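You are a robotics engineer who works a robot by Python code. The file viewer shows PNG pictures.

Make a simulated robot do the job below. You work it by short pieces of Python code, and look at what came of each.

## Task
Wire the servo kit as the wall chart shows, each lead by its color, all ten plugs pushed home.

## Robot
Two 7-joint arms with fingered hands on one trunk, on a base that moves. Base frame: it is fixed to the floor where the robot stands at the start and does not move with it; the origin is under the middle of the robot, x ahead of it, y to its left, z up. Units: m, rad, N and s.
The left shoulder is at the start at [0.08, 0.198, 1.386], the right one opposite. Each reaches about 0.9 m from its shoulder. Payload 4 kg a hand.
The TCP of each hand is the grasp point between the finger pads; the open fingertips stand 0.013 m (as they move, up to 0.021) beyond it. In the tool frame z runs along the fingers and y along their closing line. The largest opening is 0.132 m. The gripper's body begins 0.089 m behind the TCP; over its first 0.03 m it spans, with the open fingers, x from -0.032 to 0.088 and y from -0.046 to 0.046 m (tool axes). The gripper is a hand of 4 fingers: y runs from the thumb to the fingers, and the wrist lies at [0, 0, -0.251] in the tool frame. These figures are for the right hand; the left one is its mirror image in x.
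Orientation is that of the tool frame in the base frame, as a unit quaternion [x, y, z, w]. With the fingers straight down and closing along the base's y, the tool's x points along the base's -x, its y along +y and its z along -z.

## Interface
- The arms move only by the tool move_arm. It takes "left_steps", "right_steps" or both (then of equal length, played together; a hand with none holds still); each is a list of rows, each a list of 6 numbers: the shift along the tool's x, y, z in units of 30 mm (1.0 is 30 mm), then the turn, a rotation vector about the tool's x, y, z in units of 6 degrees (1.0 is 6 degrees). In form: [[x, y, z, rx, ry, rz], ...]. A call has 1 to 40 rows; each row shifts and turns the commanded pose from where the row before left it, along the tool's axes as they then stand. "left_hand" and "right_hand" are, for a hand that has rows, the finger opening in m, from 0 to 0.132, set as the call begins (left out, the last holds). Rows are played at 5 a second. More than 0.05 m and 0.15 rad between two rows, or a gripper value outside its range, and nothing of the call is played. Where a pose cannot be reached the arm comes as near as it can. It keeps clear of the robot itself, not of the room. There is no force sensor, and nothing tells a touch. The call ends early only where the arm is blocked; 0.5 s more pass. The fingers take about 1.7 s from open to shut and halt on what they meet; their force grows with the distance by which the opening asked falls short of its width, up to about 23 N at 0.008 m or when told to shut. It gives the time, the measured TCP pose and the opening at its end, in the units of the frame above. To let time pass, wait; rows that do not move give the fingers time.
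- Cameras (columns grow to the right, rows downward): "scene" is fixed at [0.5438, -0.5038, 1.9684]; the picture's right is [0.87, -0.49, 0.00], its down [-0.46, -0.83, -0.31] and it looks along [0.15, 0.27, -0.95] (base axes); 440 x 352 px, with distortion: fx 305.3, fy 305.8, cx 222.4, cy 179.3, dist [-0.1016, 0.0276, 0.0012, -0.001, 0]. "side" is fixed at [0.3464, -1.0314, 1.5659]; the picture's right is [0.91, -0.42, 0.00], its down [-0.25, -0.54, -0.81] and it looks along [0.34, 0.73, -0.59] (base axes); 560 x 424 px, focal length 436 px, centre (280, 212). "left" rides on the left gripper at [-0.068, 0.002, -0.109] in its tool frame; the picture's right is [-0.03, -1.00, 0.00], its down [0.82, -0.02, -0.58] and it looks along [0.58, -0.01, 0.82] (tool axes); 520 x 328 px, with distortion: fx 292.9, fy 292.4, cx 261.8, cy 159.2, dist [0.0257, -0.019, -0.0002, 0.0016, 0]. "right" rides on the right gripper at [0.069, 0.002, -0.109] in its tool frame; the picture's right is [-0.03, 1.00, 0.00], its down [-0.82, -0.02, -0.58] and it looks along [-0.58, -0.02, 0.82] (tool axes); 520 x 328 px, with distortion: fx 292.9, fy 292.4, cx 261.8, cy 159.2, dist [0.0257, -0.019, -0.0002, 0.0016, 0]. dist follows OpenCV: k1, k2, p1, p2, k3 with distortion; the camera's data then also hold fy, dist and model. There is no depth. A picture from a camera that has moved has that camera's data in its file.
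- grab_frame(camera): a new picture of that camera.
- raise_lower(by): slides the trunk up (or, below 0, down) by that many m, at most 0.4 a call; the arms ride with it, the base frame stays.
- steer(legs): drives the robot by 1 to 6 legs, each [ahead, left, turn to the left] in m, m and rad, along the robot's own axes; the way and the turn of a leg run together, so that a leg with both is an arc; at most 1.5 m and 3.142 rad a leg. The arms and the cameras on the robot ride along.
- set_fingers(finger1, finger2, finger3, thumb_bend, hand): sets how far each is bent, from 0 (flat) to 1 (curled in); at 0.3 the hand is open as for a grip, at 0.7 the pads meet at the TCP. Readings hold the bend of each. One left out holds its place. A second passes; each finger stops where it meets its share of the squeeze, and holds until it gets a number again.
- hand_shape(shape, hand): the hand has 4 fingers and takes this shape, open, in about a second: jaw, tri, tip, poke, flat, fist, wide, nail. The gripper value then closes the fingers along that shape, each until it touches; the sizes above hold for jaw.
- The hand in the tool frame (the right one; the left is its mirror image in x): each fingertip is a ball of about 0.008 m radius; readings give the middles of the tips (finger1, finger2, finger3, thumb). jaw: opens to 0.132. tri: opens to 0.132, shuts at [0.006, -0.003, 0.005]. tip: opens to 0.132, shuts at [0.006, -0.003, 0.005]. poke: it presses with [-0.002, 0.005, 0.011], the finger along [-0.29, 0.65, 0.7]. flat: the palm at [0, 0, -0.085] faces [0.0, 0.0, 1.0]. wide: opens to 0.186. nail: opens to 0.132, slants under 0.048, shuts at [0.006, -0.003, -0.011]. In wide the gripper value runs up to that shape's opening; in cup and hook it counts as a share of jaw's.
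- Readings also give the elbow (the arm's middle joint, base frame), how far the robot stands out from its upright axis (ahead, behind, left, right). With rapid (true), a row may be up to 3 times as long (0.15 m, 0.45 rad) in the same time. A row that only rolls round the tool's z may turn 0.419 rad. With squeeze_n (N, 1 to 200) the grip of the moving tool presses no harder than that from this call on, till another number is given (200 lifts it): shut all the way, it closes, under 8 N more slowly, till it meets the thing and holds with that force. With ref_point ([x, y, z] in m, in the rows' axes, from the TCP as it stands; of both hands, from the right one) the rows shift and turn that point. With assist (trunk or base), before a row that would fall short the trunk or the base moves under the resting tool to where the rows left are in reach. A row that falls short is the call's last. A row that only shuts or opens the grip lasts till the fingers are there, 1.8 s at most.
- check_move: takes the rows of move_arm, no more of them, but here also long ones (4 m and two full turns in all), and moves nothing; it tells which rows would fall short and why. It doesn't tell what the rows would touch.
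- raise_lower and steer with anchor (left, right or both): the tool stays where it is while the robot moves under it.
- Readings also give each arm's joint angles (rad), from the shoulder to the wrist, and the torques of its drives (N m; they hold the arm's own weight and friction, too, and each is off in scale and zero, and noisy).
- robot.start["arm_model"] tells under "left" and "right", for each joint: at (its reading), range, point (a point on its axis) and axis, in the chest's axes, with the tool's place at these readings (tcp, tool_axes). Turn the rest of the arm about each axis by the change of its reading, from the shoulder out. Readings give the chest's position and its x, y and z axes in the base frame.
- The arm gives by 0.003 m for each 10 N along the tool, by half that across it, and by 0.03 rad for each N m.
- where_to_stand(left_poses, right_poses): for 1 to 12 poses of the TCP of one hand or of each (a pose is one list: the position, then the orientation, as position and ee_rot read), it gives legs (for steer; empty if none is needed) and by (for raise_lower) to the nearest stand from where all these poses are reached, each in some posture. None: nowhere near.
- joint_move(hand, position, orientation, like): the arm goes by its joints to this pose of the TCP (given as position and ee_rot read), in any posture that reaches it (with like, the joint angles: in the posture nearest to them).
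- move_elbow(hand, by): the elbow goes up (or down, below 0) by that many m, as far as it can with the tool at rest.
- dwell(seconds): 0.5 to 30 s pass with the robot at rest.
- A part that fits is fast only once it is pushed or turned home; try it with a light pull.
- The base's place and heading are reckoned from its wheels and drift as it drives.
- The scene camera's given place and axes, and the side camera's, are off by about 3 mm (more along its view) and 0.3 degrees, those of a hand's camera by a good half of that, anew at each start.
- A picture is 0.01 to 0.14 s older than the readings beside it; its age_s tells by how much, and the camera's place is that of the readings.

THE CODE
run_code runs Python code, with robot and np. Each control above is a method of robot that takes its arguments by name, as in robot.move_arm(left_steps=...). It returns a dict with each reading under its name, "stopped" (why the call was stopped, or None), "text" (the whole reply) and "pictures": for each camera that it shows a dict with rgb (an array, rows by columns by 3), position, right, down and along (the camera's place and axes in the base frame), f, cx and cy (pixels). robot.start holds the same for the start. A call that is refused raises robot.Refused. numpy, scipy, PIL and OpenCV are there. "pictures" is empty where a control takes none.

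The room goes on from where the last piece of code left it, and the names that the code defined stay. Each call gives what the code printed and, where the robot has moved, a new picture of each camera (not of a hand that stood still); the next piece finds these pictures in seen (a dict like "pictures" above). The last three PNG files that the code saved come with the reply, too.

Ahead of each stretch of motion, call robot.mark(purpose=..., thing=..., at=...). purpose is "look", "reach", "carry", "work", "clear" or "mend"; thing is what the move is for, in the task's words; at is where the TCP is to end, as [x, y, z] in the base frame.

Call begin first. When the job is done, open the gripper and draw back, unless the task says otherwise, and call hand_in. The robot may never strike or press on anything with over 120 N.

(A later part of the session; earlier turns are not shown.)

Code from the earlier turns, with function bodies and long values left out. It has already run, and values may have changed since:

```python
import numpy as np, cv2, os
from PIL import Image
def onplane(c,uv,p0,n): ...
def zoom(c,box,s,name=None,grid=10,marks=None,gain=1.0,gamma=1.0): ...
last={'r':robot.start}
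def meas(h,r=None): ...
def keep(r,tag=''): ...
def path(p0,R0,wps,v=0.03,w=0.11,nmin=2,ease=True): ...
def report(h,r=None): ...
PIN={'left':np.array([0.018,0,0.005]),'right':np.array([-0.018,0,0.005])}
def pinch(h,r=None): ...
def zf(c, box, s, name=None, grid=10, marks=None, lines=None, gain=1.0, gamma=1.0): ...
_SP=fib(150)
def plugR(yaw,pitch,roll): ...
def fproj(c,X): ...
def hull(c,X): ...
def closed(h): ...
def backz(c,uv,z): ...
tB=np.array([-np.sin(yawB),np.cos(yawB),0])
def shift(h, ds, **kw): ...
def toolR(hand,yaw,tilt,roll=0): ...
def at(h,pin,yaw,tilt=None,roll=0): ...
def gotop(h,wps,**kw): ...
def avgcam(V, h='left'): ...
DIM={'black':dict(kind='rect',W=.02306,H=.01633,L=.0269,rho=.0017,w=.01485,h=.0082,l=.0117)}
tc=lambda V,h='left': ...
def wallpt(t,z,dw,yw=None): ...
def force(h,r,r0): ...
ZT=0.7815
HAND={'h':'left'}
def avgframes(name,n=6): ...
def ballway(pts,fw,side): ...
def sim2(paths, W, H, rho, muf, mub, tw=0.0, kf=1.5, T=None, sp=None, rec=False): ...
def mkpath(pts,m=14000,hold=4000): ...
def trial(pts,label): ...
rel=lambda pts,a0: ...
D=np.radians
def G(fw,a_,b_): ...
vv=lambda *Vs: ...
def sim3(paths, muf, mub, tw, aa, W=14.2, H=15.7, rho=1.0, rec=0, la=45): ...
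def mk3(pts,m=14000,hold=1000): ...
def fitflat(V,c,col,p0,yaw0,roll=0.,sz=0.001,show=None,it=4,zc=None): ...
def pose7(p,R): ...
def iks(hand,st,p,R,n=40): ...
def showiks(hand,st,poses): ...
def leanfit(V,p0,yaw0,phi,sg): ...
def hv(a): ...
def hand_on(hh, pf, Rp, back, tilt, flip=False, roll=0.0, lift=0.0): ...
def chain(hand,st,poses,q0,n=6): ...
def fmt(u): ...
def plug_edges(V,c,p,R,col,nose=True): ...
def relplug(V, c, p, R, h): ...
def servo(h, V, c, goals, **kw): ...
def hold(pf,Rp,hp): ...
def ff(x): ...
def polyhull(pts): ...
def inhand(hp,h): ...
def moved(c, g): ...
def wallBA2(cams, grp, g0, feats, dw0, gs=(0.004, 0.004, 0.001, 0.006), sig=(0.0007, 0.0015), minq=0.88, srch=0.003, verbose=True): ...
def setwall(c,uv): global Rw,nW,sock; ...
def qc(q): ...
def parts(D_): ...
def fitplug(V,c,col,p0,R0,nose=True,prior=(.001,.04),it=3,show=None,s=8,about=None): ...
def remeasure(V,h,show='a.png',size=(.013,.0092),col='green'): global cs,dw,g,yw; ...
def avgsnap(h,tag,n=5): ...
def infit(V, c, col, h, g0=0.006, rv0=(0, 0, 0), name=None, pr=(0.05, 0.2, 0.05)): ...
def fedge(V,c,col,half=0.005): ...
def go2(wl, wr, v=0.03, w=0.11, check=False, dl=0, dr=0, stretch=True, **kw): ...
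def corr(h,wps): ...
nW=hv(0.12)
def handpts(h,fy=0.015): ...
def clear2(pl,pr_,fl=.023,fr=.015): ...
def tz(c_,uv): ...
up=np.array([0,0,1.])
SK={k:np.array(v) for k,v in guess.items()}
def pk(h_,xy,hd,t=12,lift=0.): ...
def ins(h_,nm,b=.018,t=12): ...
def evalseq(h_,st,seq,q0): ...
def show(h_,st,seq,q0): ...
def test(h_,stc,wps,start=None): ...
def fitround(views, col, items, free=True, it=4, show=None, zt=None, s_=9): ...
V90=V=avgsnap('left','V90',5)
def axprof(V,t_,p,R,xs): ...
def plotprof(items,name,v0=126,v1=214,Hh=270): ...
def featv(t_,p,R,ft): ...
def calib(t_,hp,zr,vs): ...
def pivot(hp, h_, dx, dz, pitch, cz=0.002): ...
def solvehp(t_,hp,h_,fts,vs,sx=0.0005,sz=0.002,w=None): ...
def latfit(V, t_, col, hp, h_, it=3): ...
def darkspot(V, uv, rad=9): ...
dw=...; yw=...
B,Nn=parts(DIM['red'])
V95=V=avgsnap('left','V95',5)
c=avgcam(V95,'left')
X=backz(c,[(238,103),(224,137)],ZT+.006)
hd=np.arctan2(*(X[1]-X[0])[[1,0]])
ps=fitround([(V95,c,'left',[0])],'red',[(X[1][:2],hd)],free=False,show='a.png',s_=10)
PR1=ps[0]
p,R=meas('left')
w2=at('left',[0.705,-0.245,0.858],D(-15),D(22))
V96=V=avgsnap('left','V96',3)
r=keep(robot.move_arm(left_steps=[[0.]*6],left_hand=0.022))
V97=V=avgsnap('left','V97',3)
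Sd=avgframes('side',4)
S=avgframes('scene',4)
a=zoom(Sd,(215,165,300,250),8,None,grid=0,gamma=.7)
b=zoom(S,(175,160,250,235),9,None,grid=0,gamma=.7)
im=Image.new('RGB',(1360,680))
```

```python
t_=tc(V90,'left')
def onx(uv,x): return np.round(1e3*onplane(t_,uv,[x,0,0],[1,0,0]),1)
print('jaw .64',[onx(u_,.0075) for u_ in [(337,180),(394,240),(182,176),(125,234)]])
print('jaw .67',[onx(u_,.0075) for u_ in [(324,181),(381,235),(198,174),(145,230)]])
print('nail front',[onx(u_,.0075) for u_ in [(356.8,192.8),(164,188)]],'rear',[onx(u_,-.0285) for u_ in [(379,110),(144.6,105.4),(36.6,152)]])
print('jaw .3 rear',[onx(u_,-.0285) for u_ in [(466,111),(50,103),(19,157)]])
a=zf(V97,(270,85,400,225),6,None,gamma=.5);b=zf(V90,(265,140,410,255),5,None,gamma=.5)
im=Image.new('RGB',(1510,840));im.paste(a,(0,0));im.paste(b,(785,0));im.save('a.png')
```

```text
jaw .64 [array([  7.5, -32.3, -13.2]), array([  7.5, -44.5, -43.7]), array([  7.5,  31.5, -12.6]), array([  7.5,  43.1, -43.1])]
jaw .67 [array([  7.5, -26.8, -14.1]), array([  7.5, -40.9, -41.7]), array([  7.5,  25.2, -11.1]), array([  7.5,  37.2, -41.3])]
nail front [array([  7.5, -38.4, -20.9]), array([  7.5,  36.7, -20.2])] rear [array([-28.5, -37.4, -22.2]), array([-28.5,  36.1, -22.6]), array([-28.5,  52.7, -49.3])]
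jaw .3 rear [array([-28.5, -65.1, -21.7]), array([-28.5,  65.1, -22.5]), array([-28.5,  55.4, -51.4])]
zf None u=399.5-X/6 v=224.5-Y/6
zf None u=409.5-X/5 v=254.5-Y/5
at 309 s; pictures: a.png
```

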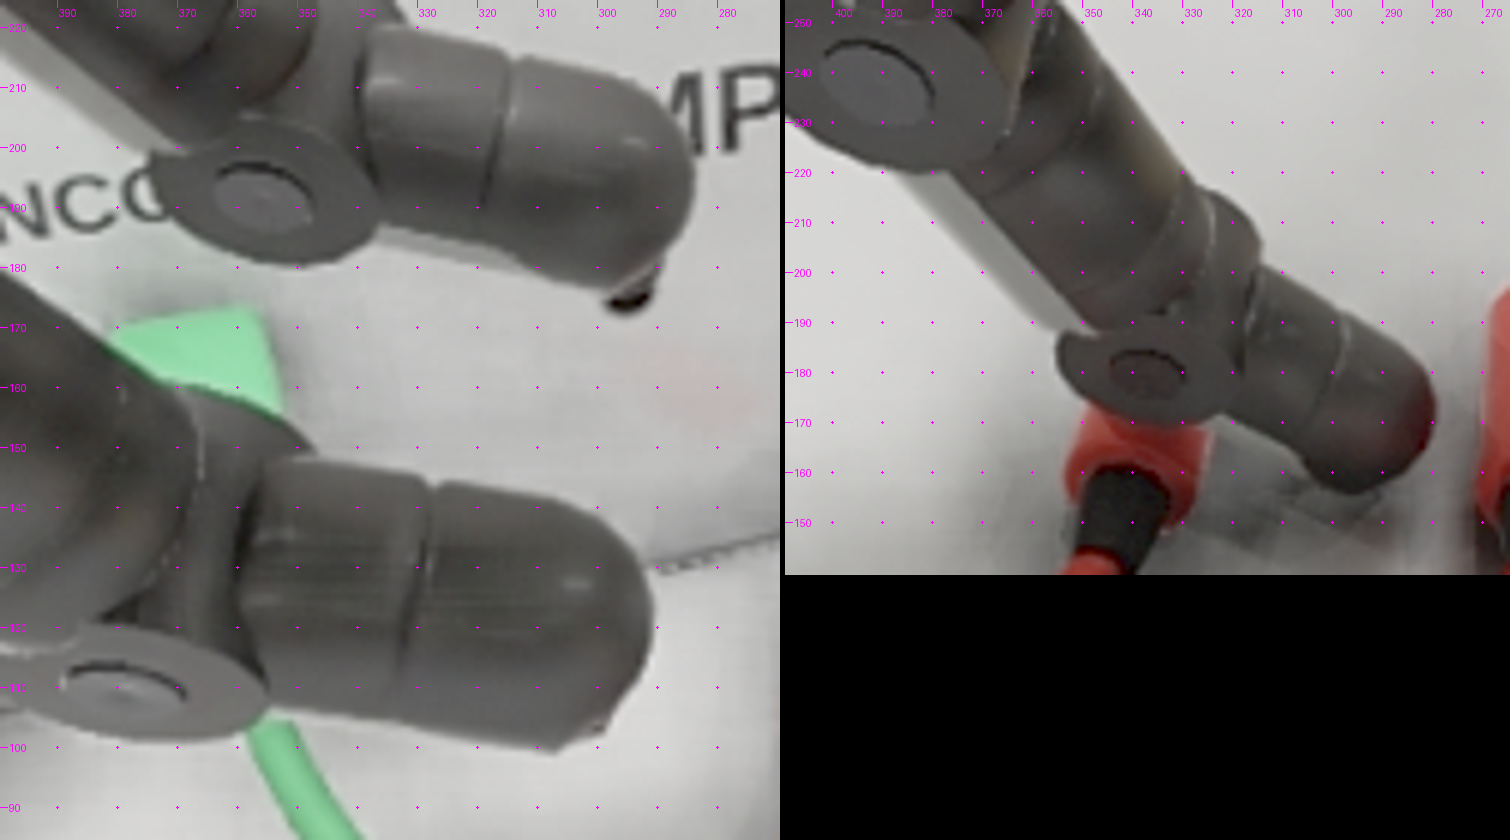

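```python
r=keep(robot.set_fingers(hand='left',finger1=0.0,finger2=0.635,finger3=0.635,thumb_bend=0.12));print(r['left_bend'],r['left_fingertips'])
if r['left_bend'][0]>0.06: r=keep(robot.set_fingers(hand='left',finger1=0.0));print(r['left_bend'],r['left_fingertips'])
V98=V=avgsnap('left','V98',4);c=avgcam(V,'left')
ps=fitround([(V96,avgcam(V96,'left'),'left',[0]),(V95,avgcam(V95,'left'),'left',[0])],'red',[(PR1[0][:2],D(-15.7))],free=False,show='a.png');PR1=ps[0]
```

```text
[0.43, 0.71, 0.71, 0.1] [[-0.0189, 0.0538, -0.0024], [0.0185, 0.0108, -0.0019], [0.0181, -0.011, -0.0014], [-0.018, -0.0826, -0.0002]]
[0.31, 0.63, 0.63, 0.15] [[-0.0181, 0.0738, -0.0007], [0.0181, 0.0193, 0.0056], [0.018, -0.0186, 0.0051], [-0.0181, -0.098, -0.0088]]
red W,L,rho [11.98 29.26  1.43] pts [76, 112] rms 0.69 [([0.757, -0.2598, 0.7875], -16.0)]
zf a.png u=279.5-X/9 v=147.5-Y/9
at 312 s; pictures: scene, left, side, a.png
```

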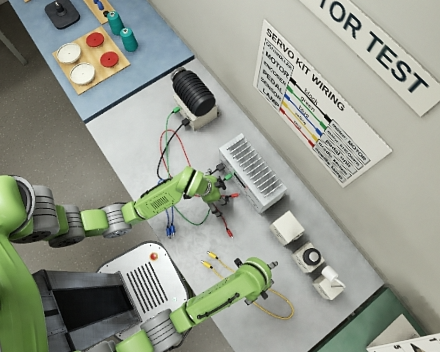

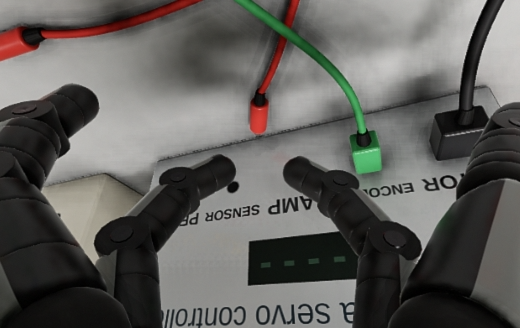

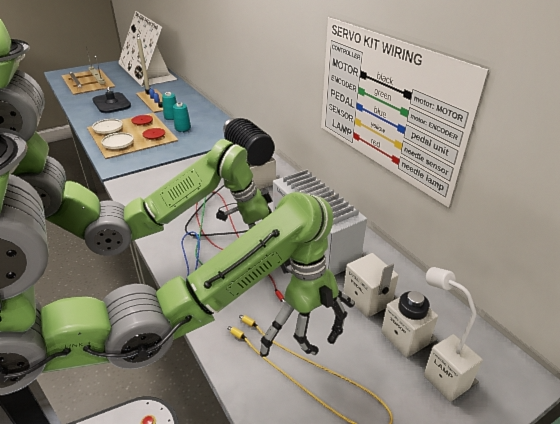

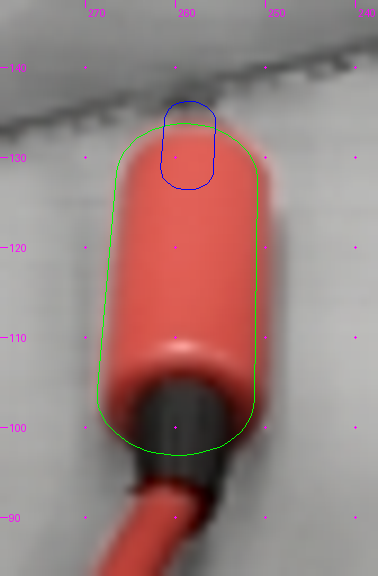

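```python
r=keep(robot.set_fingers(hand='left',finger1=0.0,thumb_bend=0.21));print(r['left_bend'],r['left_fingertips'])
```

```text
[0.12, 0.63, 0.63, 0.26] [[-0.0179, 0.0924, -0.0064], [0.0181, 0.0193, 0.0056], [0.018, -0.0186, 0.0051], [-0.0175, -0.0873, -0.0004]]
at 313 s; pictures: scene, left, side
```

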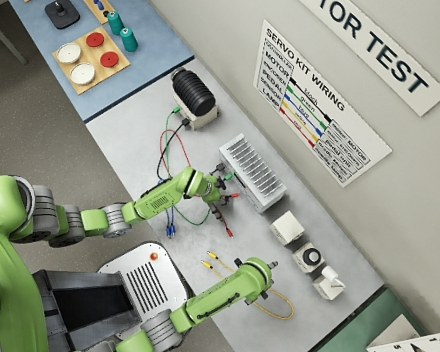

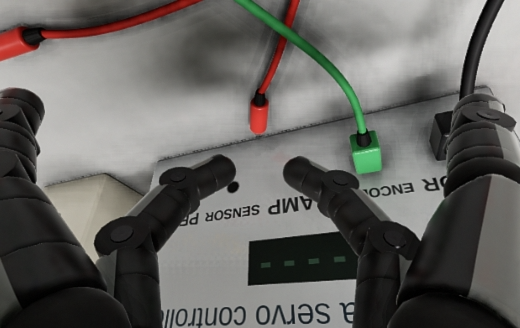

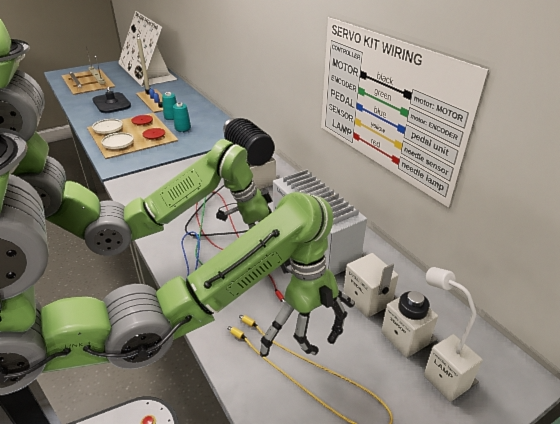

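```python
rr=robot.grab_frame(camera='left');print(rr.get('left_bend'),rr.get('left_fingertips'),rr.get('left_shape'))
def finger_chain(tip):
    # tip, last joint and middle joint of a finger, from the tip's place (tool axes)
    y=abs(tip[1]);s=np.sign(tip[1]);ys=[.013,.0183,.074,.092,.102]
    dy=np.interp(y,ys,[.026,.032,.065,.078,.086]);dz=np.interp(y,ys,[-.0125,-.013,-.022,-.029,-.034]);py=np.interp(y,ys,[.039,.044,.055,.062,.066]);pz=np.interp(y,ys,[-.0415,-.043,-.051,-.055,-.058])
    return [np.array(tip),np.array([tip[0],s*dy,dz]),np.array([tip[0],s*py,pz]),np.array([tip[0],s*.038,-.09])]
def fingerpts(tips):
    out=[]
    for i,tp in enumerate(tips):
        ch=finger_chain(tp)
        for (a,b),(r1,r2) in zip(zip(ch,ch[1:]),[(.0083,.0105),(.0105,.0125),(.0125,.0125)]):
            for t in np.linspace(0,1,7): out.append(np.r_[a*(1-t)+b*t,r1*(1-t)+r2*t,i])
    return np.array(out)
def wp(d,t,z): return wallpt(t,z,dw-d,yw)
def poly(pts,r_):
    pts=np.array(pts);return np.vstack([np.c_[np.linspace(a,b,10),np.full(10,r_)] for a,b in zip(pts,pts[1:])])
OB={'black':np.vstack([poly([wp(.008,t,.8235),wp(.02,t,.8235)],.0095) for t in(-.222,-.230)]+[poly([wp(.027,-.226,.8235),wp(.04,-.226,.8232)],.0047),poly([wp(.04,-.226,.8232),wp(.06,-.225,.817),wp(.098,-.211,.795)],.0035)]),
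    'green':np.vstack([poly([wp(.008,-.276,.8235),wp(.02,-.276,.8235)],.0095),poly([wp(.027,-.276,.8235),wp(.037,-.276,.8235)],.004),poly([wp(.037,-.276,.8235),wp(.055,-.278,.82),wp(.077,-.286,.808),wp(.11,-.3145,.788)],.0025)])}
def clr(pose,tips,obs=None):
    F_=fingerpts(tips);X=pose[0]+F_[:,:3]@pose[1].T;o_={}
    for k,v in (obs or OB).items():
        d_=np.linalg.norm(X[:,None]-v[None,:,:3],axis=2)-F_[:,3,None]-v[None,:,3];i=np.unravel_index(d_.argmin(),d_.shape)[0];o_[k]=(round(1e3*d_.min()),int(F_[i,4]))
    o_['wall']=round(1e3*(dw-X@nW-F_[:,3]).min());o_['low']=[round(1e3*((X[:,2]-F_[:,3])[F_[:,4]==i].min()-ZT),1) for i in range(4)];return o_
tips=np.array(last['r']['left_fingertips']);pg=PR1[0]+PR1[1]@[-.0235,0,0];pg[2]=0.7905
for th_ in ([-.018,-.087,-.0004],[-.018,-.093,-.005],[-.018,-.101,-.015]):
  tips[3]=th_
  for yd,td in((-8,11),(-3,11),(2,11)):
    print(th_[1],yd,td,[clr((lambda a:(a[0]-a[1][:,2]*l_,a[1]))(at('left',pg,D(yd),D(td))),tips) for l_ in (0,.016)])
```

```text
None None None
-0.087 -8 11 [{'black': (17, 3), 'green': (5, 3), 'wall': 23, 'low': [5.0, 0.1, 0.6, -0.9]}, {'black': (11, 3), 'green': (12, 2), 'wall': 26, 'low': [20.7, 15.8, 16.3, 14.8]}]
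-0.087 -3 11 [{'black': (19, 3), 'green': (6, 2), 'wall': 26, 'low': [5.0, 0.1, 0.6, -0.9]}, {'black': (13, 3), 'green': (13, 2), 'wall': 29, 'low': [20.7, 15.8, 16.3, 14.8]}]
-0.087 2 11 [{'black': (22, 3), 'green': (7, 2), 'wall': 29, 'low': [5.0, 0.1, 0.6, -0.9]}, {'black': (16, 3), 'green': (14, 2), 'wall': 32, 'low': [20.7, 15.8, 16.3, 14.8]}]
-0.093 -8 11 [{'black': (11, 3), 'green': (6, 2), 'wall': 23, 'low': [5.0, 0.1, 0.6, 3.6]}, {'black': (5, 3), 'green': (12, 2), 'wall': 26, 'low': [20.7, 15.8, 16.3, 19.4]}]
-0.093 -3 11 [{'black': (13, 3), 'green': (6, 2), 'wall': 26, 'low': [5.0, 0.1, 0.6, 3.6]}, {'black': (6, 3), 'green': (13, 2), 'wall': 29, 'low': [20.7, 15.8, 16.3, 19.4]}]
-0.093 2 11 [{'black': (16, 3), 'green': (7, 2), 'wall': 29, 'low': [5.0, 0.1, 0.6, 3.6]}, {'black': (10, 3), 'green': (14, 2), 'wall': 32, 'low': [20.7, 15.8, 16.3, 19.4]}]
-0.101 -8 11 [{'black': (2, 3), 'green': (6, 2), 'wall': 23, 'low': [5.0, 0.1, 0.6, 13.5]}, {'black': (-6, 3), 'green': (12, 2), 'wall': 26, 'low': [20.7, 15.8, 16.3, 29.2]}]
-0.101 -3 11 [{'black': (3, 3), 'green': (6, 2), 'wall': 26, 'low': [5.0, 0.1, 0.6, 13.5]}, {'black': (-4, 3), 'green': (13, 2), 'wall': 29, 'low': [20.7, 15.8, 16.3, 29.2]}]
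-0.101 2 11 [{'black': (4, 3), 'green': (7, 2), 'wall': 29, 'low': [5.0, 0.1, 0.6, 13.5]}, {'black': (3, 3), 'green': (14, 2), 'wall': 32, 'low': [20.7, 15.8, 16.3, 29.2]}]
at 313 s; pictures: none, as the robot has not moved
```

```python
r=keep(robot.set_fingers(hand='left',finger1=0.0,thumb_bend=0.15));print(r['left_bend'],r['left_fingertips'])
tips=np.array(r['left_fingertips'])
ga=at('left',pg,D(-7),D(11));pre=(ga[0]-ga[1][:,2]*0.018,ga[1]);mid=(ga[0]-ga[1][:,2]*0.052-nW*0.006-tB*0.003,ga[1])
ps=path(*meas('left'),[mid,pre,ga],0.008,0.05)
for k in('black','green'): print(k,[clr(a,tips)[k][0] for a in ps])
print(clr(ga,tips))
robot.mark(purpose='mend',thing='red plug that slipped out: pick it up again',at=[float(x) for x in ga[0]])
if min(clr(a,tips)[k][0] for a in ps for k in('black','green'))>2:
    r=gotop('left',[mid,pre],v=0.012,w=0.06);print(pinch('left'),r['left_fingertips'])
    V99=V=avgsnap('left','V99',5);c=avgcam(V,'left')
    ps=fitround([(V,c,'left',[0])],'red',[(PR1[0][:2],D(-16))],free=False,show='a.png');PR1=ps[0];relplug(V,c,*PR1,'left')
```

```text
[0.02, 0.63, 0.63, 0.19] [[-0.0181, 0.1013, -0.0106], [0.0181, 0.0193, 0.0056], [0.018, -0.0186, 0.0051], [-0.0177, -0.0928, -0.0042]]
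black [25, 25, 25, 24, 22, 20, 15, 9, 4, 3, 5, 8, 11, 12]
green [41, 41, 41, 40, 37, 35, 31, 25, 20, 16, 12, 9, 7, 6]
{'black': (12, 3), 'green': (6, 2), 'wall': 24, 'low': [9.1, 0.1, 0.6, 2.9]}
left t 316.4 stop None p [ 0.7133 -0.2506  0.8098] err mm [ 0.3  1.6 -1.6] rot err [-0.0001  0.0028 -0.0001] open 0.1811 q [-0.176, 0.227, 0.387, 1.332, 2.363, 2.187, 0.853] chest z 1.2601
[ 0.7318 -0.2529  0.8083] [[-0.0175, 0.1046, -0.0126], [0.0181, 0.0193, 0.0056], [0.018, -0.0186, 0.0051], [-0.018, -0.0919, -0.0043]]
red W,L,rho [11.98 29.26  1.43] pts [103] rms 0.41 [([0.7567, -0.2613, 0.7875], -16.7)]
zf a.png u=279.5-X/9 v=195.5-Y/9
pinch in plug axes (fwd,left,up) mm [-26.8   0.8  20.8]
at 316 s; pictures: scene, left, side, a.png
```

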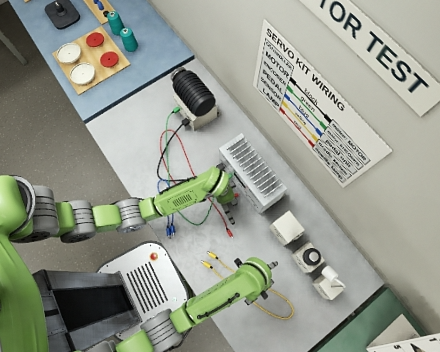

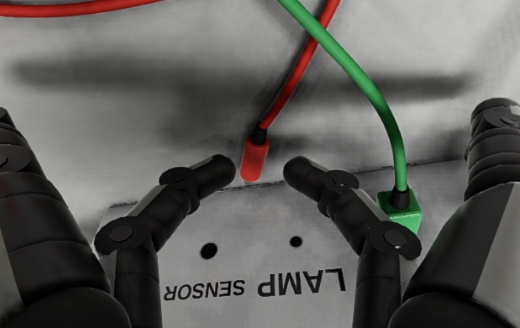

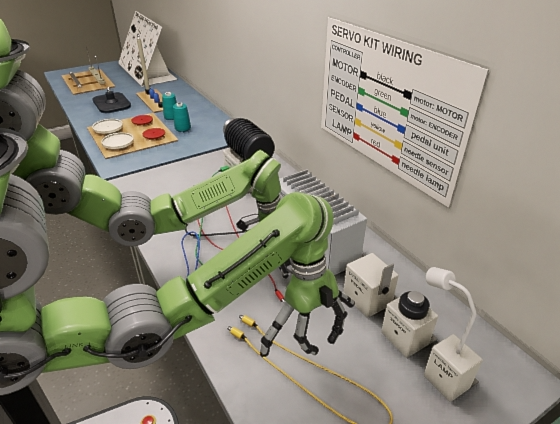

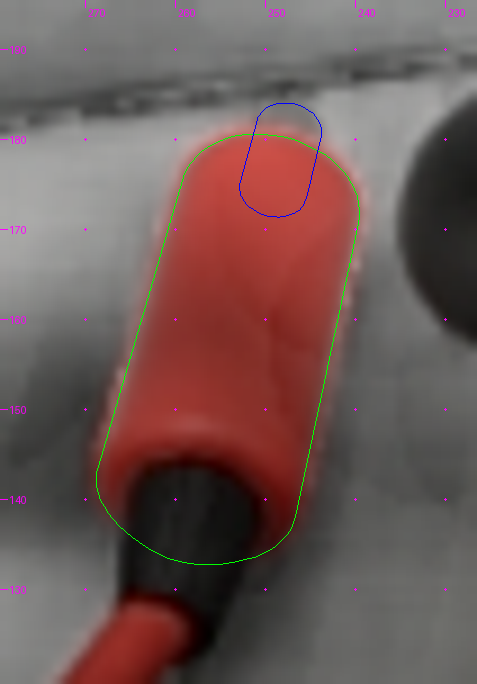

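```python
pg=PR1[0]+PR1[1]@[-.0232,0,0];pg[2]=0.7907
ga=at('left',pg,D(-7),D(11))
r0=last['r'];r=servo('left',V,c,[ga],v=0.006)
print('pinch',pinch('left'),'F',force('left',r,r0),r['left_fingertips'])
V100=V=avgsnap('left','V100',5);c=avgcam(V,'left')
ps=fitround([(V,c,'left',[0])],'red',[(PR1[0][:2],D(-16.7))],free=False);p2,R2=ps[0];relplug(V,c,p2,R2,'left')
u=fproj(c,p2)[0].astype(int);zf(V,(u[0]-50,u[1]-70,u[0]+70,u[1]+25),9,'a.png',gamma=.6,lines=[closed(hull(c,p2+B@R2.T)),(closed(hull(c,p2+Nn@R2.T)),(0,0,255))])
```

```text
left t 317.9 stop None p [ 0.7157 -0.2522  0.7934] err mm [-0.5  1.9 -0.3] rot err [-0.001   0.0042 -0.0017] open 0.1807 q [-0.18, 0.243, 0.346, 1.311, 2.41, 2.105, 0.902] chest z 1.2601
pinch [ 0.7342 -0.2545  0.7919] F [ 0.4 -0.2 -0.3] [[-0.0175, 0.1046, -0.0126], [0.0181, 0.0193, 0.0056], [0.018, -0.0186, 0.0051], [-0.018, -0.0919, -0.0043]]
red W,L,rho [11.98 29.26  1.43] pts [108] rms 0.39 [([0.7561, -0.2613, 0.7875], -16.9)]
pinch in plug axes (fwd,left,up) mm [-23.5   0.2   3.8]
zf a.png u=319.5-X/9 v=217.5-Y/9
at 318 s; pictures: scene, left, side, a.png
```

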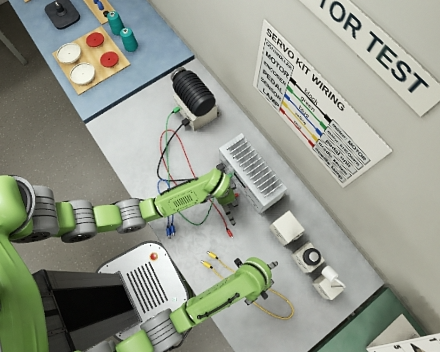

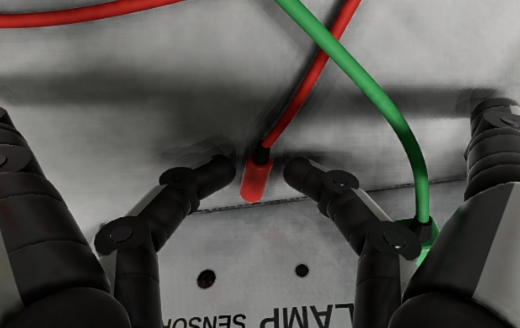

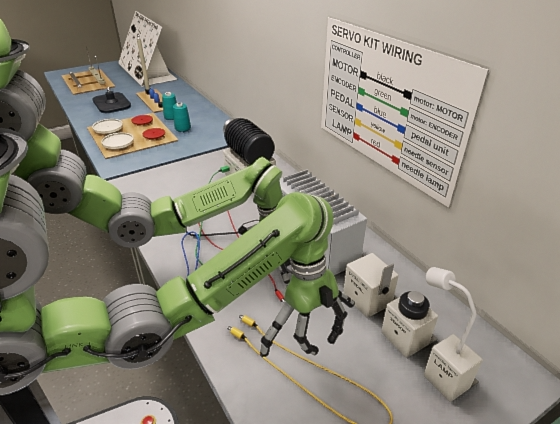

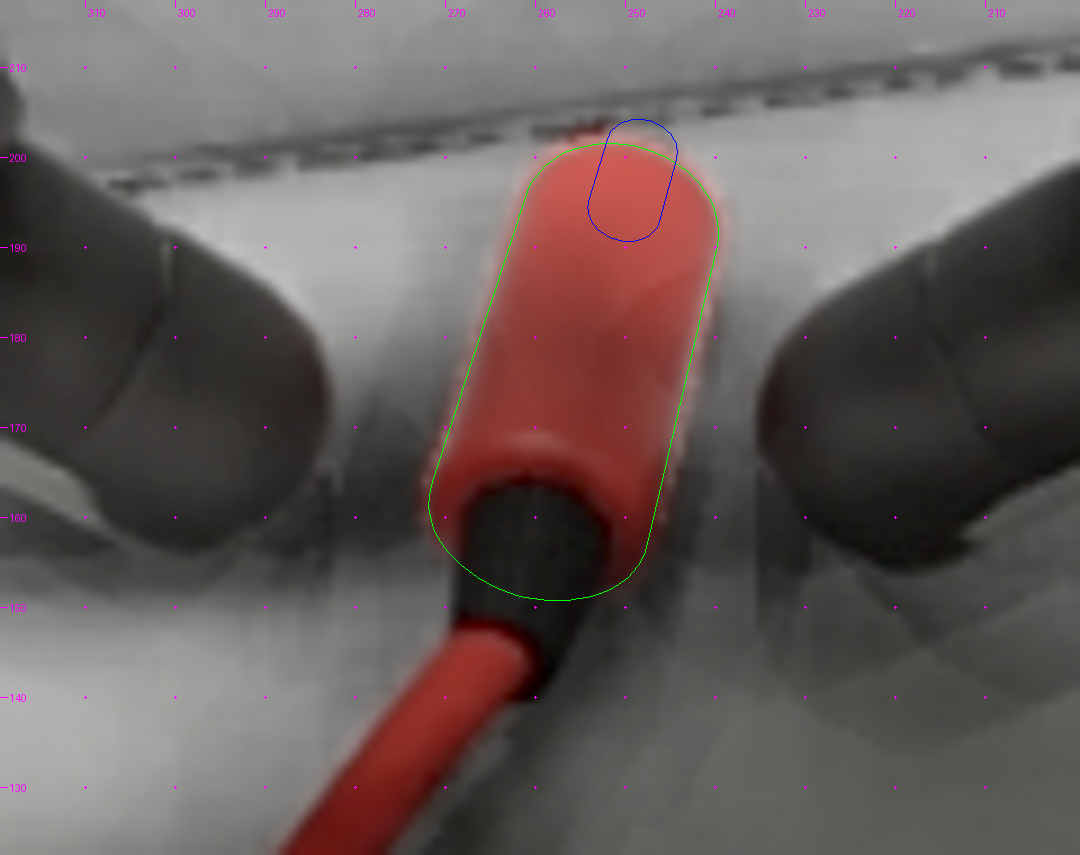

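```python
r=shift('left',[-up*0.0006],v=0.002);r0=r
r=keep(robot.set_fingers(hand='left',finger2=0.70,finger3=0.70));print(r['left_bend'],r['left_fingertips'],'F',force('left',r,r0));report('left')
V101=V=avgsnap('left','V101',5);c=avgcam(V,'left')
ps=fitround([(V,c,'left',[0])],'red',[(p2[:2]+[0.0005,.002],D(-10))],free=False,it=6)
p3,R3=ps[0];pt,Rt=relplug(V,c,p3,R3,'left');HP=(Rt.T@(p3-pt),Rt.T@R3);inhand(HP,'left')
u=fproj(c,p3)[0].astype(int);zf(V,(u[0]-50,u[1]-70,u[0]+60,u[1]+25),9,'a.png',gamma=.6,lines=[closed(hull(c,p3+B@R3.T)),(closed(hull(c,p3+Nn@R3.T)),(0,0,255))])
```

```text
left t 318.4 stop None p [ 0.7152 -0.2527  0.7929] err mm [-1.   1.4 -0.2] rot err [-0.0016  0.0003  0.0023] open 0.1808 q [-0.182, 0.241, 0.344, 1.312, 2.412, 2.103, 0.906] chest z 1.2601
pinch [ 0.7337 -0.2549  0.7915]
[0.0, 0.69, 0.65, 0.2] [[-0.0175, 0.1046, -0.0126], [0.0178, 0.0084, 0.0059], [0.0169, -0.0153, 0.0064], [-0.0177, -0.0935, -0.0035]] F [ 1.3  1.7 -4.7]
left t 319.7 stop None p [ 0.7169 -0.2548  0.794 ] err mm [ 0.7 -0.7  0.9] rot err [-0.0036 -0.0016  0.0001] open 0.182 q [-0.182, 0.241, 0.346, 1.314, 2.414, 2.103, 0.904] chest z 1.2601
red W,L,rho [11.98 29.26  1.43] pts [51] rms 0.32 [([0.7579, -0.2585, 0.7875], -13.6)]
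pinch in plug axes (fwd,left,up) mm [-23.5  -3.3   5. ]
pinch in plug [-23.5  -3.3   5. ] plug ypr in hand [-6.7 11.2 -1.2]
zf a.png u=317.5-X/9 v=216.5-Y/9
at 320 s; pictures: scene, side, a.png
```

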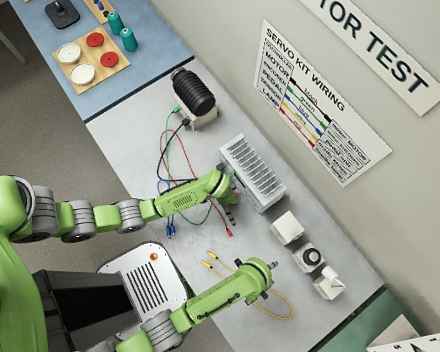

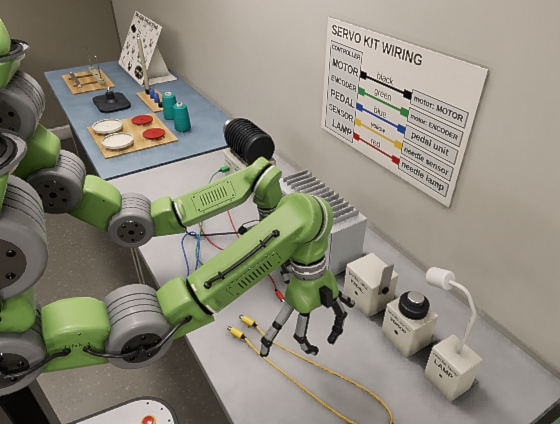

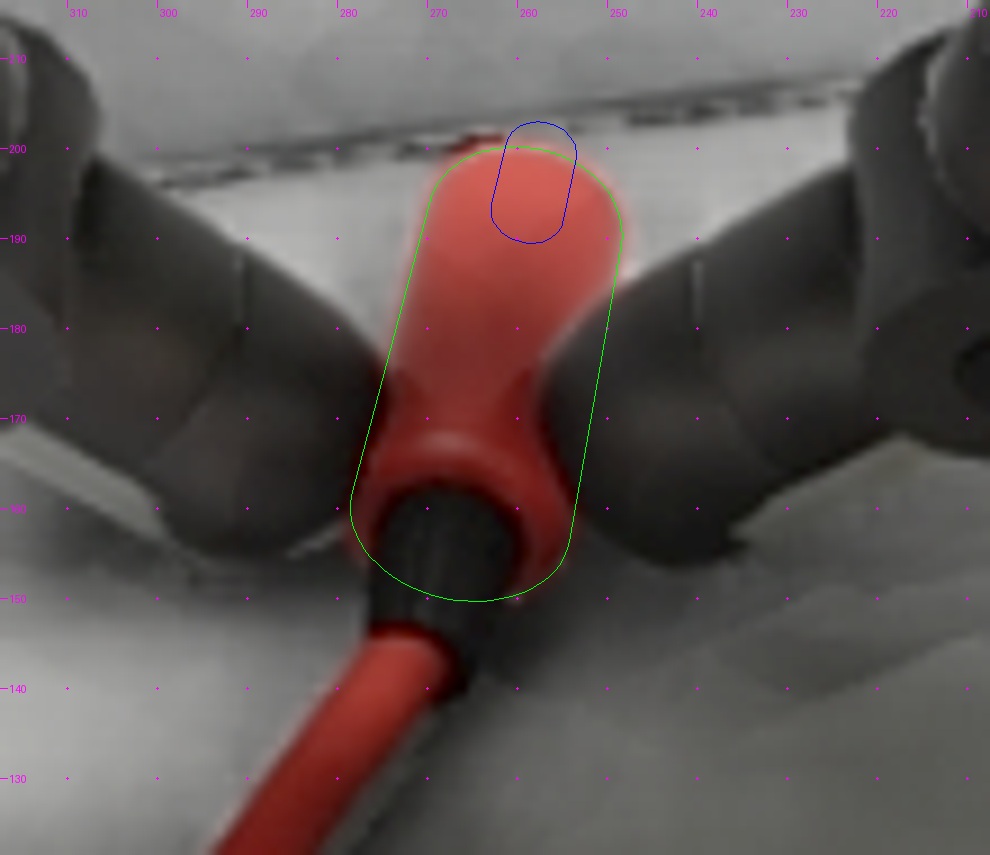

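```python
tips=np.array(last['r']['left_fingertips']);HPj=HP
pin0=pinch('left');dest=np.array([0.738,-0.331,0.7885]);Rd=plugR(D(-33),0,0);pd=dest+Rd@[-.0235,0,.0055]
wl=[at('left',[pin0[0]-0.002,pin0[1],0.815],D(-7),D(11)),at('left',[pin0[0]-0.008,pin0[1]-0.004,0.842],D(-8),D(11)),at('left',[pd[0]-0.002,pd[1]+0.005,0.838],D(-26),D(10)),at('left',pd,D(-30),D(9))]
ps=path(*meas('left'),wl,0.011,0.06)
for k in('black','green'): print(k,[clr(a,tips)[k][0] for a in ps])
print([clr(a,tips)['wall'] for a in ps],clr(ps[-1],tips))
robot.mark(purpose='mend',thing='red plug: lay it in the open for a better grip',at=[float(x) for x in wl[-1][0]])
if min(clr(a,tips)[k][0] for a in ps for k in('black','green'))>1:
    r=gotop('left',wl,v=0.011,w=0.06);print(pinch('left'),r['left_fingertips'])
```

```text
black [13, 10, 6, 9, 18, 21, 26, 35, 44, 52, 56, 57, 57, 59, 62, 63]
green [8, 12, 17, 23, 28, 27, 21, 13, 10, 14, 16, 15, 14, 17, 21, 23]
[25, 26, 27, 29, 31, 33, 34, 35, 37, 37, 35, 34, 32, 30, 28, 27] {'black': (63, 3), 'green': (23, 3), 'wall': 27, 'low': [16.0, 3.3, 2.6, 7.0]}
left t 323.6 stop None p [ 0.7014 -0.3076  0.7936] err mm [-0.1  0.6 -1.6] rot err [ 0.0025  0.0025 -0.0015] open 0.182 q [-0.267, 0.258, 0.379, 1.248, 2.429, 2.155, 0.569] chest z 1.2601
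[ 0.7174 -0.3169  0.7914] [[-0.0175, 0.1046, -0.0126], [0.0178, 0.008, 0.0047], [0.0175, -0.0105, 0.007], [-0.0177, -0.0935, -0.0035]]
at 324 s; pictures: scene, left, side
```

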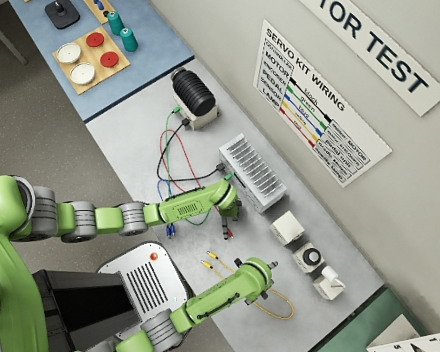

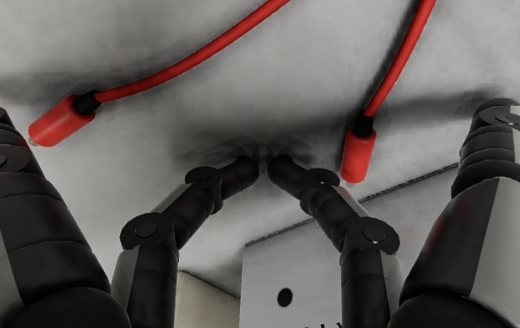

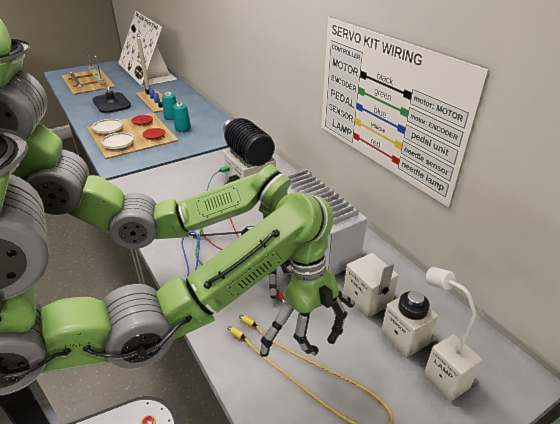

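```python
V102=V=avgsnap('left','V102',5);c=avgcam(V,'left')
X=backz(c,[(361,137),(353,176)],ZT+.006);hd=np.arctan2(*(X[1]-X[0])[[1,0]]);print(X,np.degrees(hd))
X2=backz(c,[(80,107),(40,134)],ZT+.006);print(X2)
ps=fitround([(V,c,'left',[0,1])],'red',[(X[1][:2],hd),(X2[1][:2],D(-87))],free=False);PR1,PR2=ps
pg=PR1[0]+PR1[1]@[-.022,0,0];print('front d,t',dw-PR1[0]@nW,PR1[0]@tB,'pinch d,t',dw-pg@nW,pg@tB)
cordR=backz(c,[(367,115),(382,92),(400,62),(415,32),(428,2)],ZT+.003);print(np.round(1e3*(cordR-PR1[0])@PR1[1],1))
print(backz(c,[(100,96),(150,82),(200,57),(250,23),(285,0)],ZT+.003))
B,Nn=parts(DIM['red']);zf(V,(300,60,440,210),6,'a.png',gamma=.7,lines=[closed(hull(c,PR1[0]+B@PR1[1].T))])
```

```text
[[ 0.724  -0.2668  0.7875]
 [ 0.7476 -0.2774  0.7875]] -24.259594287081573
[[ 0.6529 -0.3638  0.7875]
 [ 0.654  -0.3916  0.7875]]
red W,L,rho [11.98 29.26  1.43] pts [129, 150] rms 0.26 [([0.7469, -0.2779, 0.7875], -25.1), ([0.6548, -0.3917, 0.7875], -86.7)]
front d,t 0.02897675151354373 -0.36381105447899725 pinch d,t 0.04764667232812658 -0.3522068034120275
[[-35.1   1.9  -3. ]
 [-46.2   5.8  -3. ]
 [-58.7   9.6  -3. ]
 [-69.6  11.9  -3. ]
 [-79.1  13.2  -3. ]]
[[ 0.6539 -0.355   0.7845]
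 [ 0.6589 -0.3324  0.7845]
 [ 0.6601 -0.3088  0.7845]
 [ 0.6585 -0.2864  0.7845]
 [ 0.6578 -0.2728  0.7845]]
zf a.png u=439.5-X/6 v=209.5-Y/6
at 324 s; pictures: a.png
```

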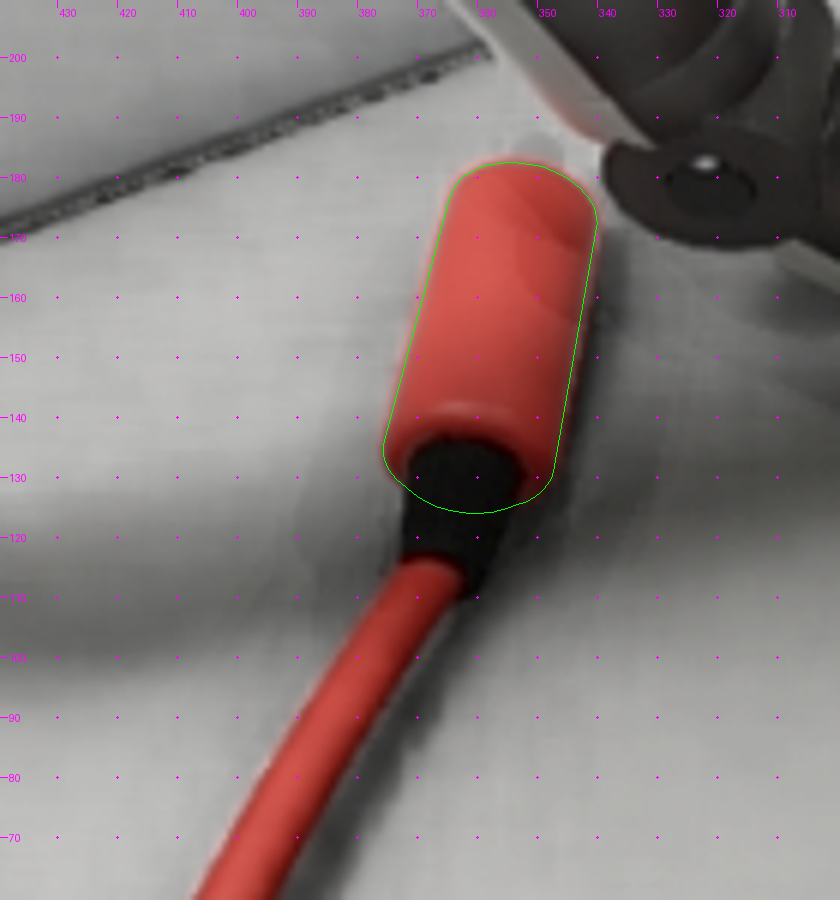

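```python
_fc=finger_chain
def finger_chain(tip):
    if tip[2]<-0.007 and abs(tip[1])<0.04:
        y=abs(tip[1]);s=np.sign(tip[1]);return [np.array(tip),np.array([tip[0],s*(y+.0187),-.0215]),np.array([tip[0],s*(y*.7+.040),-.049]),np.array([tip[0],s*.038,-.09])]
    return _fc(tip)
def nailtips(h_,op): 
    s=1 if h_=='right' else -1;y=op/2+.008;return np.array([[.018*s,y,-.011],[-.018*s,y,-.011],[-.018*s,-y,-.011],[.018*s,-y,-.011]])
PALM=np.array([[x,y,z] for x in(-.035,.035) for y in(-.046,.046) for z in(-.089,-.138)])
def palmwall(pose):
    X=pose[0]+PALM@pose[1].T;return round(1e3*(dw-X@nW).min())
PINJ={k:v.copy() for k,v in PIN.items()};PINN={k:np.array([v[0],0,-.011]) for k,v in PIN.items()}
def atn(h_,pin,yaw,tilt,roll=0):
    R=toolR(h_,yaw,tilt,roll);return (np.array(pin,float)-R@PINN[h_],R)
pg=PR1[0]+PR1[1]@[-.0215,0,0];pg[2]=ZT+.0098
for yd in(-25,-20,-15):
    for l_ in (0,.015,.03):
        a=atn('left',pg+up*l_,D(yd),0);print(yd,l_,clr(a,nailtips('left',.02)),palmwall(a))
s_=SK['cLAMP']
for ro in(0,8,15):
  for gp in(.012,.003,0):
    a=atn('left',s_-nW*(.0215+gp)+up*.0035,0.12,0,D(ro));print('socket roll',ro,gp,clr(a,nailtips('left',.011)),palmwall(a))
```

```text
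-25 0 {'black': (45, 3), 'green': (0, 3), 'wall': 7, 'low': [1.5, 1.5, 1.5, 1.5]} 9
-25 0.015 {'black': (48, 3), 'green': (8, 3), 'wall': 7, 'low': [16.5, 16.5, 16.5, 16.5]} 9
-25 0.03 {'black': (54, 3), 'green': (15, 3), 'wall': 7, 'low': [31.5, 31.5, 31.5, 31.5]} 9
-20 0 {'black': (48, 3), 'green': (1, 3), 'wall': 11, 'low': [1.5, 1.5, 1.5, 1.5]} 11
-20 0.015 {'black': (51, 3), 'green': (8, 3), 'wall': 11, 'low': [16.5, 16.5, 16.5, 16.5]} 11
-20 0.03 {'black': (57, 3), 'green': (16, 3), 'wall': 11, 'low': [31.5, 31.5, 31.5, 31.5]} 11
-15 0 {'black': (51, 3), 'green': (1, 3), 'wall': 15, 'low': [1.5, 1.5, 1.5, 1.5]} 14
-15 0.015 {'black': (55, 3), 'green': (9, 3), 'wall': 15, 'low': [16.5, 16.5, 16.5, 16.5]} 14
-15 0.03 {'black': (60, 3), 'green': (17, 3), 'wall': 15, 'low': [31.5, 31.5, 31.5, 31.5]} 14
socket roll 0 0.012 {'black': (43, 2), 'green': (8, 2), 'wall': 20, 'low': [37.6, 37.6, 37.6, 37.6]} 16
socket roll 0 0.003 {'black': (42, 2), 'green': (5, 2), 'wall': 11, 'low': [37.6, 37.6, 37.6, 37.6]} 7
socket roll 0 0 {'black': (42, 2), 'green': (5, 2), 'wall': 8, 'low': [37.6, 37.6, 37.6, 37.6]} 4
socket roll 8 0.012 {'black': (50, 2), 'green': (11, 2), 'wall': 20, 'low': [35.7, 35.7, 39.5, 39.5]} 16
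socket roll 8 0.003 {'black': (49, 2), 'green': (9, 2), 'wall': 11, 'low': [35.7, 35.7, 39.5, 39.5]} 7
socket roll 8 0 {'black': (49, 2), 'green': (9, 2), 'wall': 8, 'low': [35.7, 35.7, 39.5, 39.5]} 4
socket roll 15 0.012 {'black': (54, 2), 'green': (15, 2), 'wall': 20, 'low': [34.1, 34.1, 41.1, 41.1]} 16
socket roll 15 0.003 {'black': (53, 2), 'green': (13, 2), 'wall': 11, 'low': [34.1, 34.1, 41.1, 41.1]} 7
socket roll 15 0 {'black': (53, 2), 'green': (13, 2), 'wall': 8, 'low': [34.1, 34.1, 41.1, 41.1]} 4
at 324 s; pictures: none, as the robot has not moved
```

```python
p,R=meas('left')
ga=atn('left',pg,D(-21),D(0.5));pre=(ga[0]+up*0.022,ga[1])
robot.mark(purpose='mend',thing='red plug: pick it up with the nail pinch',at=[float(x) for x in ga[0]])
r=gotop('left',[(p+up*0.052-nW*0.003,R)],v=0.02)
hi=(np.r_[ga[0][:2]-nW[:2]*0.004,0.835],ga[1])
r=gotop('left',[hi],v=0.006,w=0.03,hand=0.020,nmin=10);print(r['left_shape'],r['left_opening'],r['left_bend'],r['left_fingertips'])
V103=V=avgsnap('left','V103',4)
```

```text
left t 325.2 stop None p [ 0.698  -0.3084  0.844 ] err mm [-0.5  0.2 -3.2] rot err [ 0.003   0.0045 -0.0015] open 0.182 q [-0.269, 0.236, 0.506, 1.269, 2.29, 2.372, 0.435] chest z 1.2601
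left t 327.7 stop None p [ 0.707  -0.2617  0.8358] err mm [-0.2  1.3 -2.4] rot err [-0.0023 -0.0001 -0.0051] open 0.0195 q [-0.192, 0.333, 0.496, 1.103, 2.182, 2.477, 0.426] chest z 1.2601
nail 0.0195 [0.71, 0.71, 0.71, 0.54] [[-0.0172, 0.0173, -0.0109], [0.0175, 0.0147, -0.0117], [0.0174, -0.0145, -0.012], [-0.0177, -0.0174, -0.0113]]
at 328 s; pictures: scene, left, side
```

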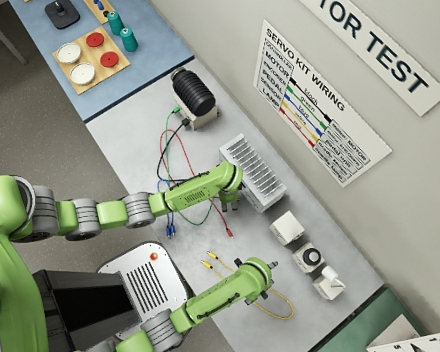

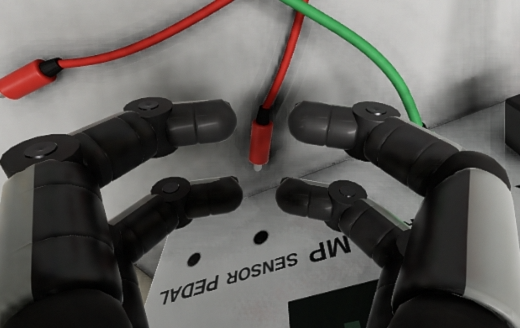

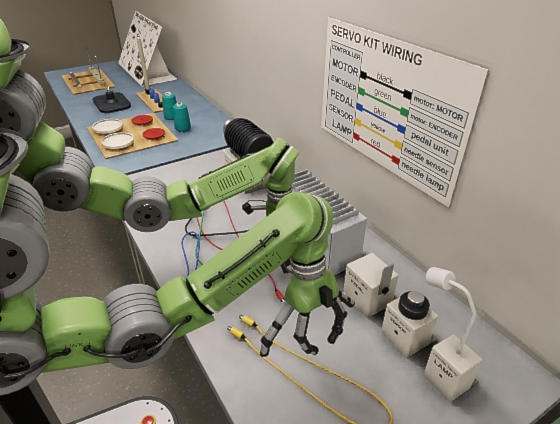

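```python
PIN['left']=PINN['left'].copy()
def finger_hulls(V,c,h='left'):
    # outlines of the fingertips in picture V
    t=tc(V,h);out=[]
    for i,tp in enumerate(V['r'][h+'_fingertips']):
        if abs(tp[1])>0.04: continue
        tip=np.array(tp);tip[0]=np.sign(tip[0])*0.018;j=finger_chain(tip)[1]
        out.append(hull(t,np.vstack([tip+0.008*_SP,j+0.009*_SP])))
    return out
c=avgcam(V,'left');ps=fitround([(V,c,'left',[0])],'red',[(PR1[0][:2],D(-25))],free=False);PR1=ps[0];relplug(V,c,*PR1,'left')
pg=PR1[0]+PR1[1]@[-.0215,0,0];pg[2]=ZT+.0098;ga=atn('left',pg,D(-22),D(0.5));pre=(ga[0]+up*0.019,ga[1])
r=servo('left',V,c,[pre],v=0.008,hand=0.024,nmin=6);print(r['left_opening'],r['left_bend'],r['left_fingertips'],pinch('left'))
V104=V=avgsnap('left','V104',4);c=avgcam(V,'left')
ps=fitround([(V,c,'left',[0])],'red',[(PR1[0][:2],D(-25))],free=False,show='a.png');PR1=ps[0];relplug(V,c,*PR1,'left')
```

```text
red W,L,rho [11.98 29.26  1.43] pts [101] rms 0.25 [([0.7467, -0.2768, 0.7875], -25.0)]
pinch in plug axes (fwd,left,up) mm [-25.   -1.3  59.4]
left t 329.4 stop None p [ 0.7113 -0.261   0.7978] err mm [ 0.2  1.9 -3.9] rot err [-0.0039  0.0074  0.0012] open 0.0219 q [-0.192, 0.38, 0.377, 1.08, 2.293, 2.316, 0.532] chest z 1.259
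0.0219 [0.68, 0.68, 0.68, 0.52] [[-0.0178, 0.0205, -0.0105], [0.018, 0.02, -0.0117], [0.0183, -0.0197, -0.0101], [-0.0179, -0.0205, -0.0101]] [ 0.728  -0.2676  0.8088]
red W,L,rho [11.98 29.26  1.43] pts [121] rms 0.32 [([0.7457, -0.2756, 0.7875], -25.4)]
zf a.png u=282.5-X/9 v=217.5-Y/9
pinch in plug axes (fwd,left,up) mm [-20.1   0.3  21.3]
at 329 s; pictures: scene, left, side, a.png
```

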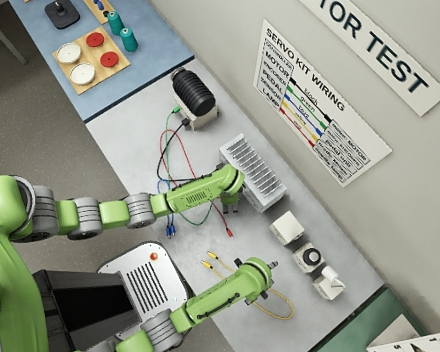

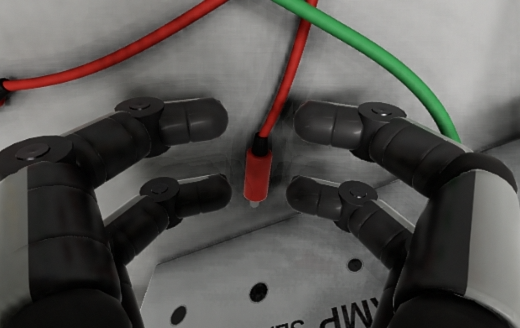

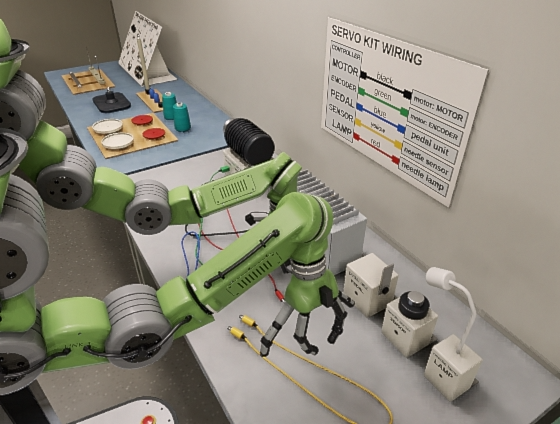

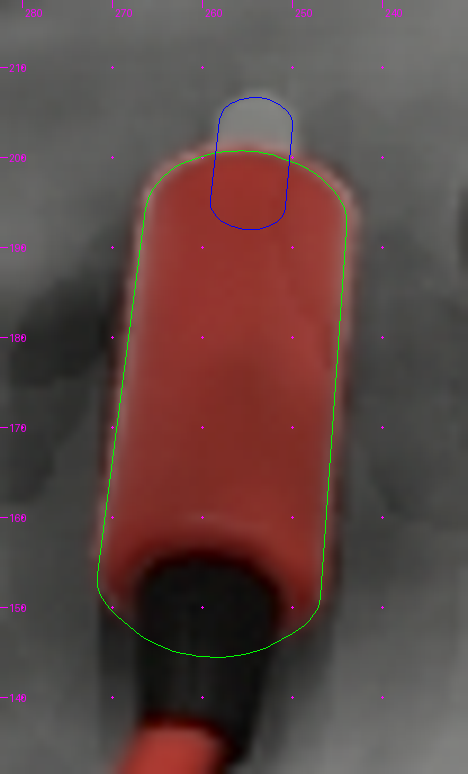

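```python
pg=PR1[0]+PR1[1]@[-.022,0,0];pg[2]=ZT+.0090;ga=atn('left',pg,D(-23.5),D(0.3))
r0=last['r'];r=servo('left',V,c,[ga],v=0.005);print('pinch',pinch('left'),'F',force('left',r,r0),r['left_fingertips'])
V105=V=avgsnap('left','V105',5);c=avgcam(V,'left')
ps=fitround([(V,c,'left',[0])],'red',[(PR1[0][:2],D(-25))],free=False);p2,R2=ps[0];relplug(V,c,p2,R2,'left')
zf(V,(170,80,350,245),6,'a.png',gamma=.6,lines=[closed(hull(c,p2+B@R2.T)),(closed(hull(c,p2+Nn@R2.T)),(0,0,255))])
```

```text
left t 331.0 stop None p [ 0.7094 -0.2602  0.7806] err mm [-0.1  1.7 -2.8] rot err [0.0017 0.0051 0.0019] open 0.0226 q [-0.194, 0.377, 0.34, 1.08, 2.335, 2.241, 0.552] chest z 1.259
pinch [ 0.7258 -0.2674  0.7917] F [ 1.  -0.8 -1.7] [[-0.0178, 0.0205, -0.0105], [0.018, 0.02, -0.0117], [0.0183, -0.0197, -0.0101], [-0.0179, -0.0205, -0.0101]]
red W,L,rho [11.99 29.26  1.43] pts [129] rms 0.32 [([0.7457, -0.2763, 0.7875], -25.2)]
pinch in plug axes (fwd,left,up) mm [-22.3   0.2   4.6]
zf a.png u=349.5-X/6 v=244.5-Y/6
at 331 s; pictures: scene, left, side, a.png
```

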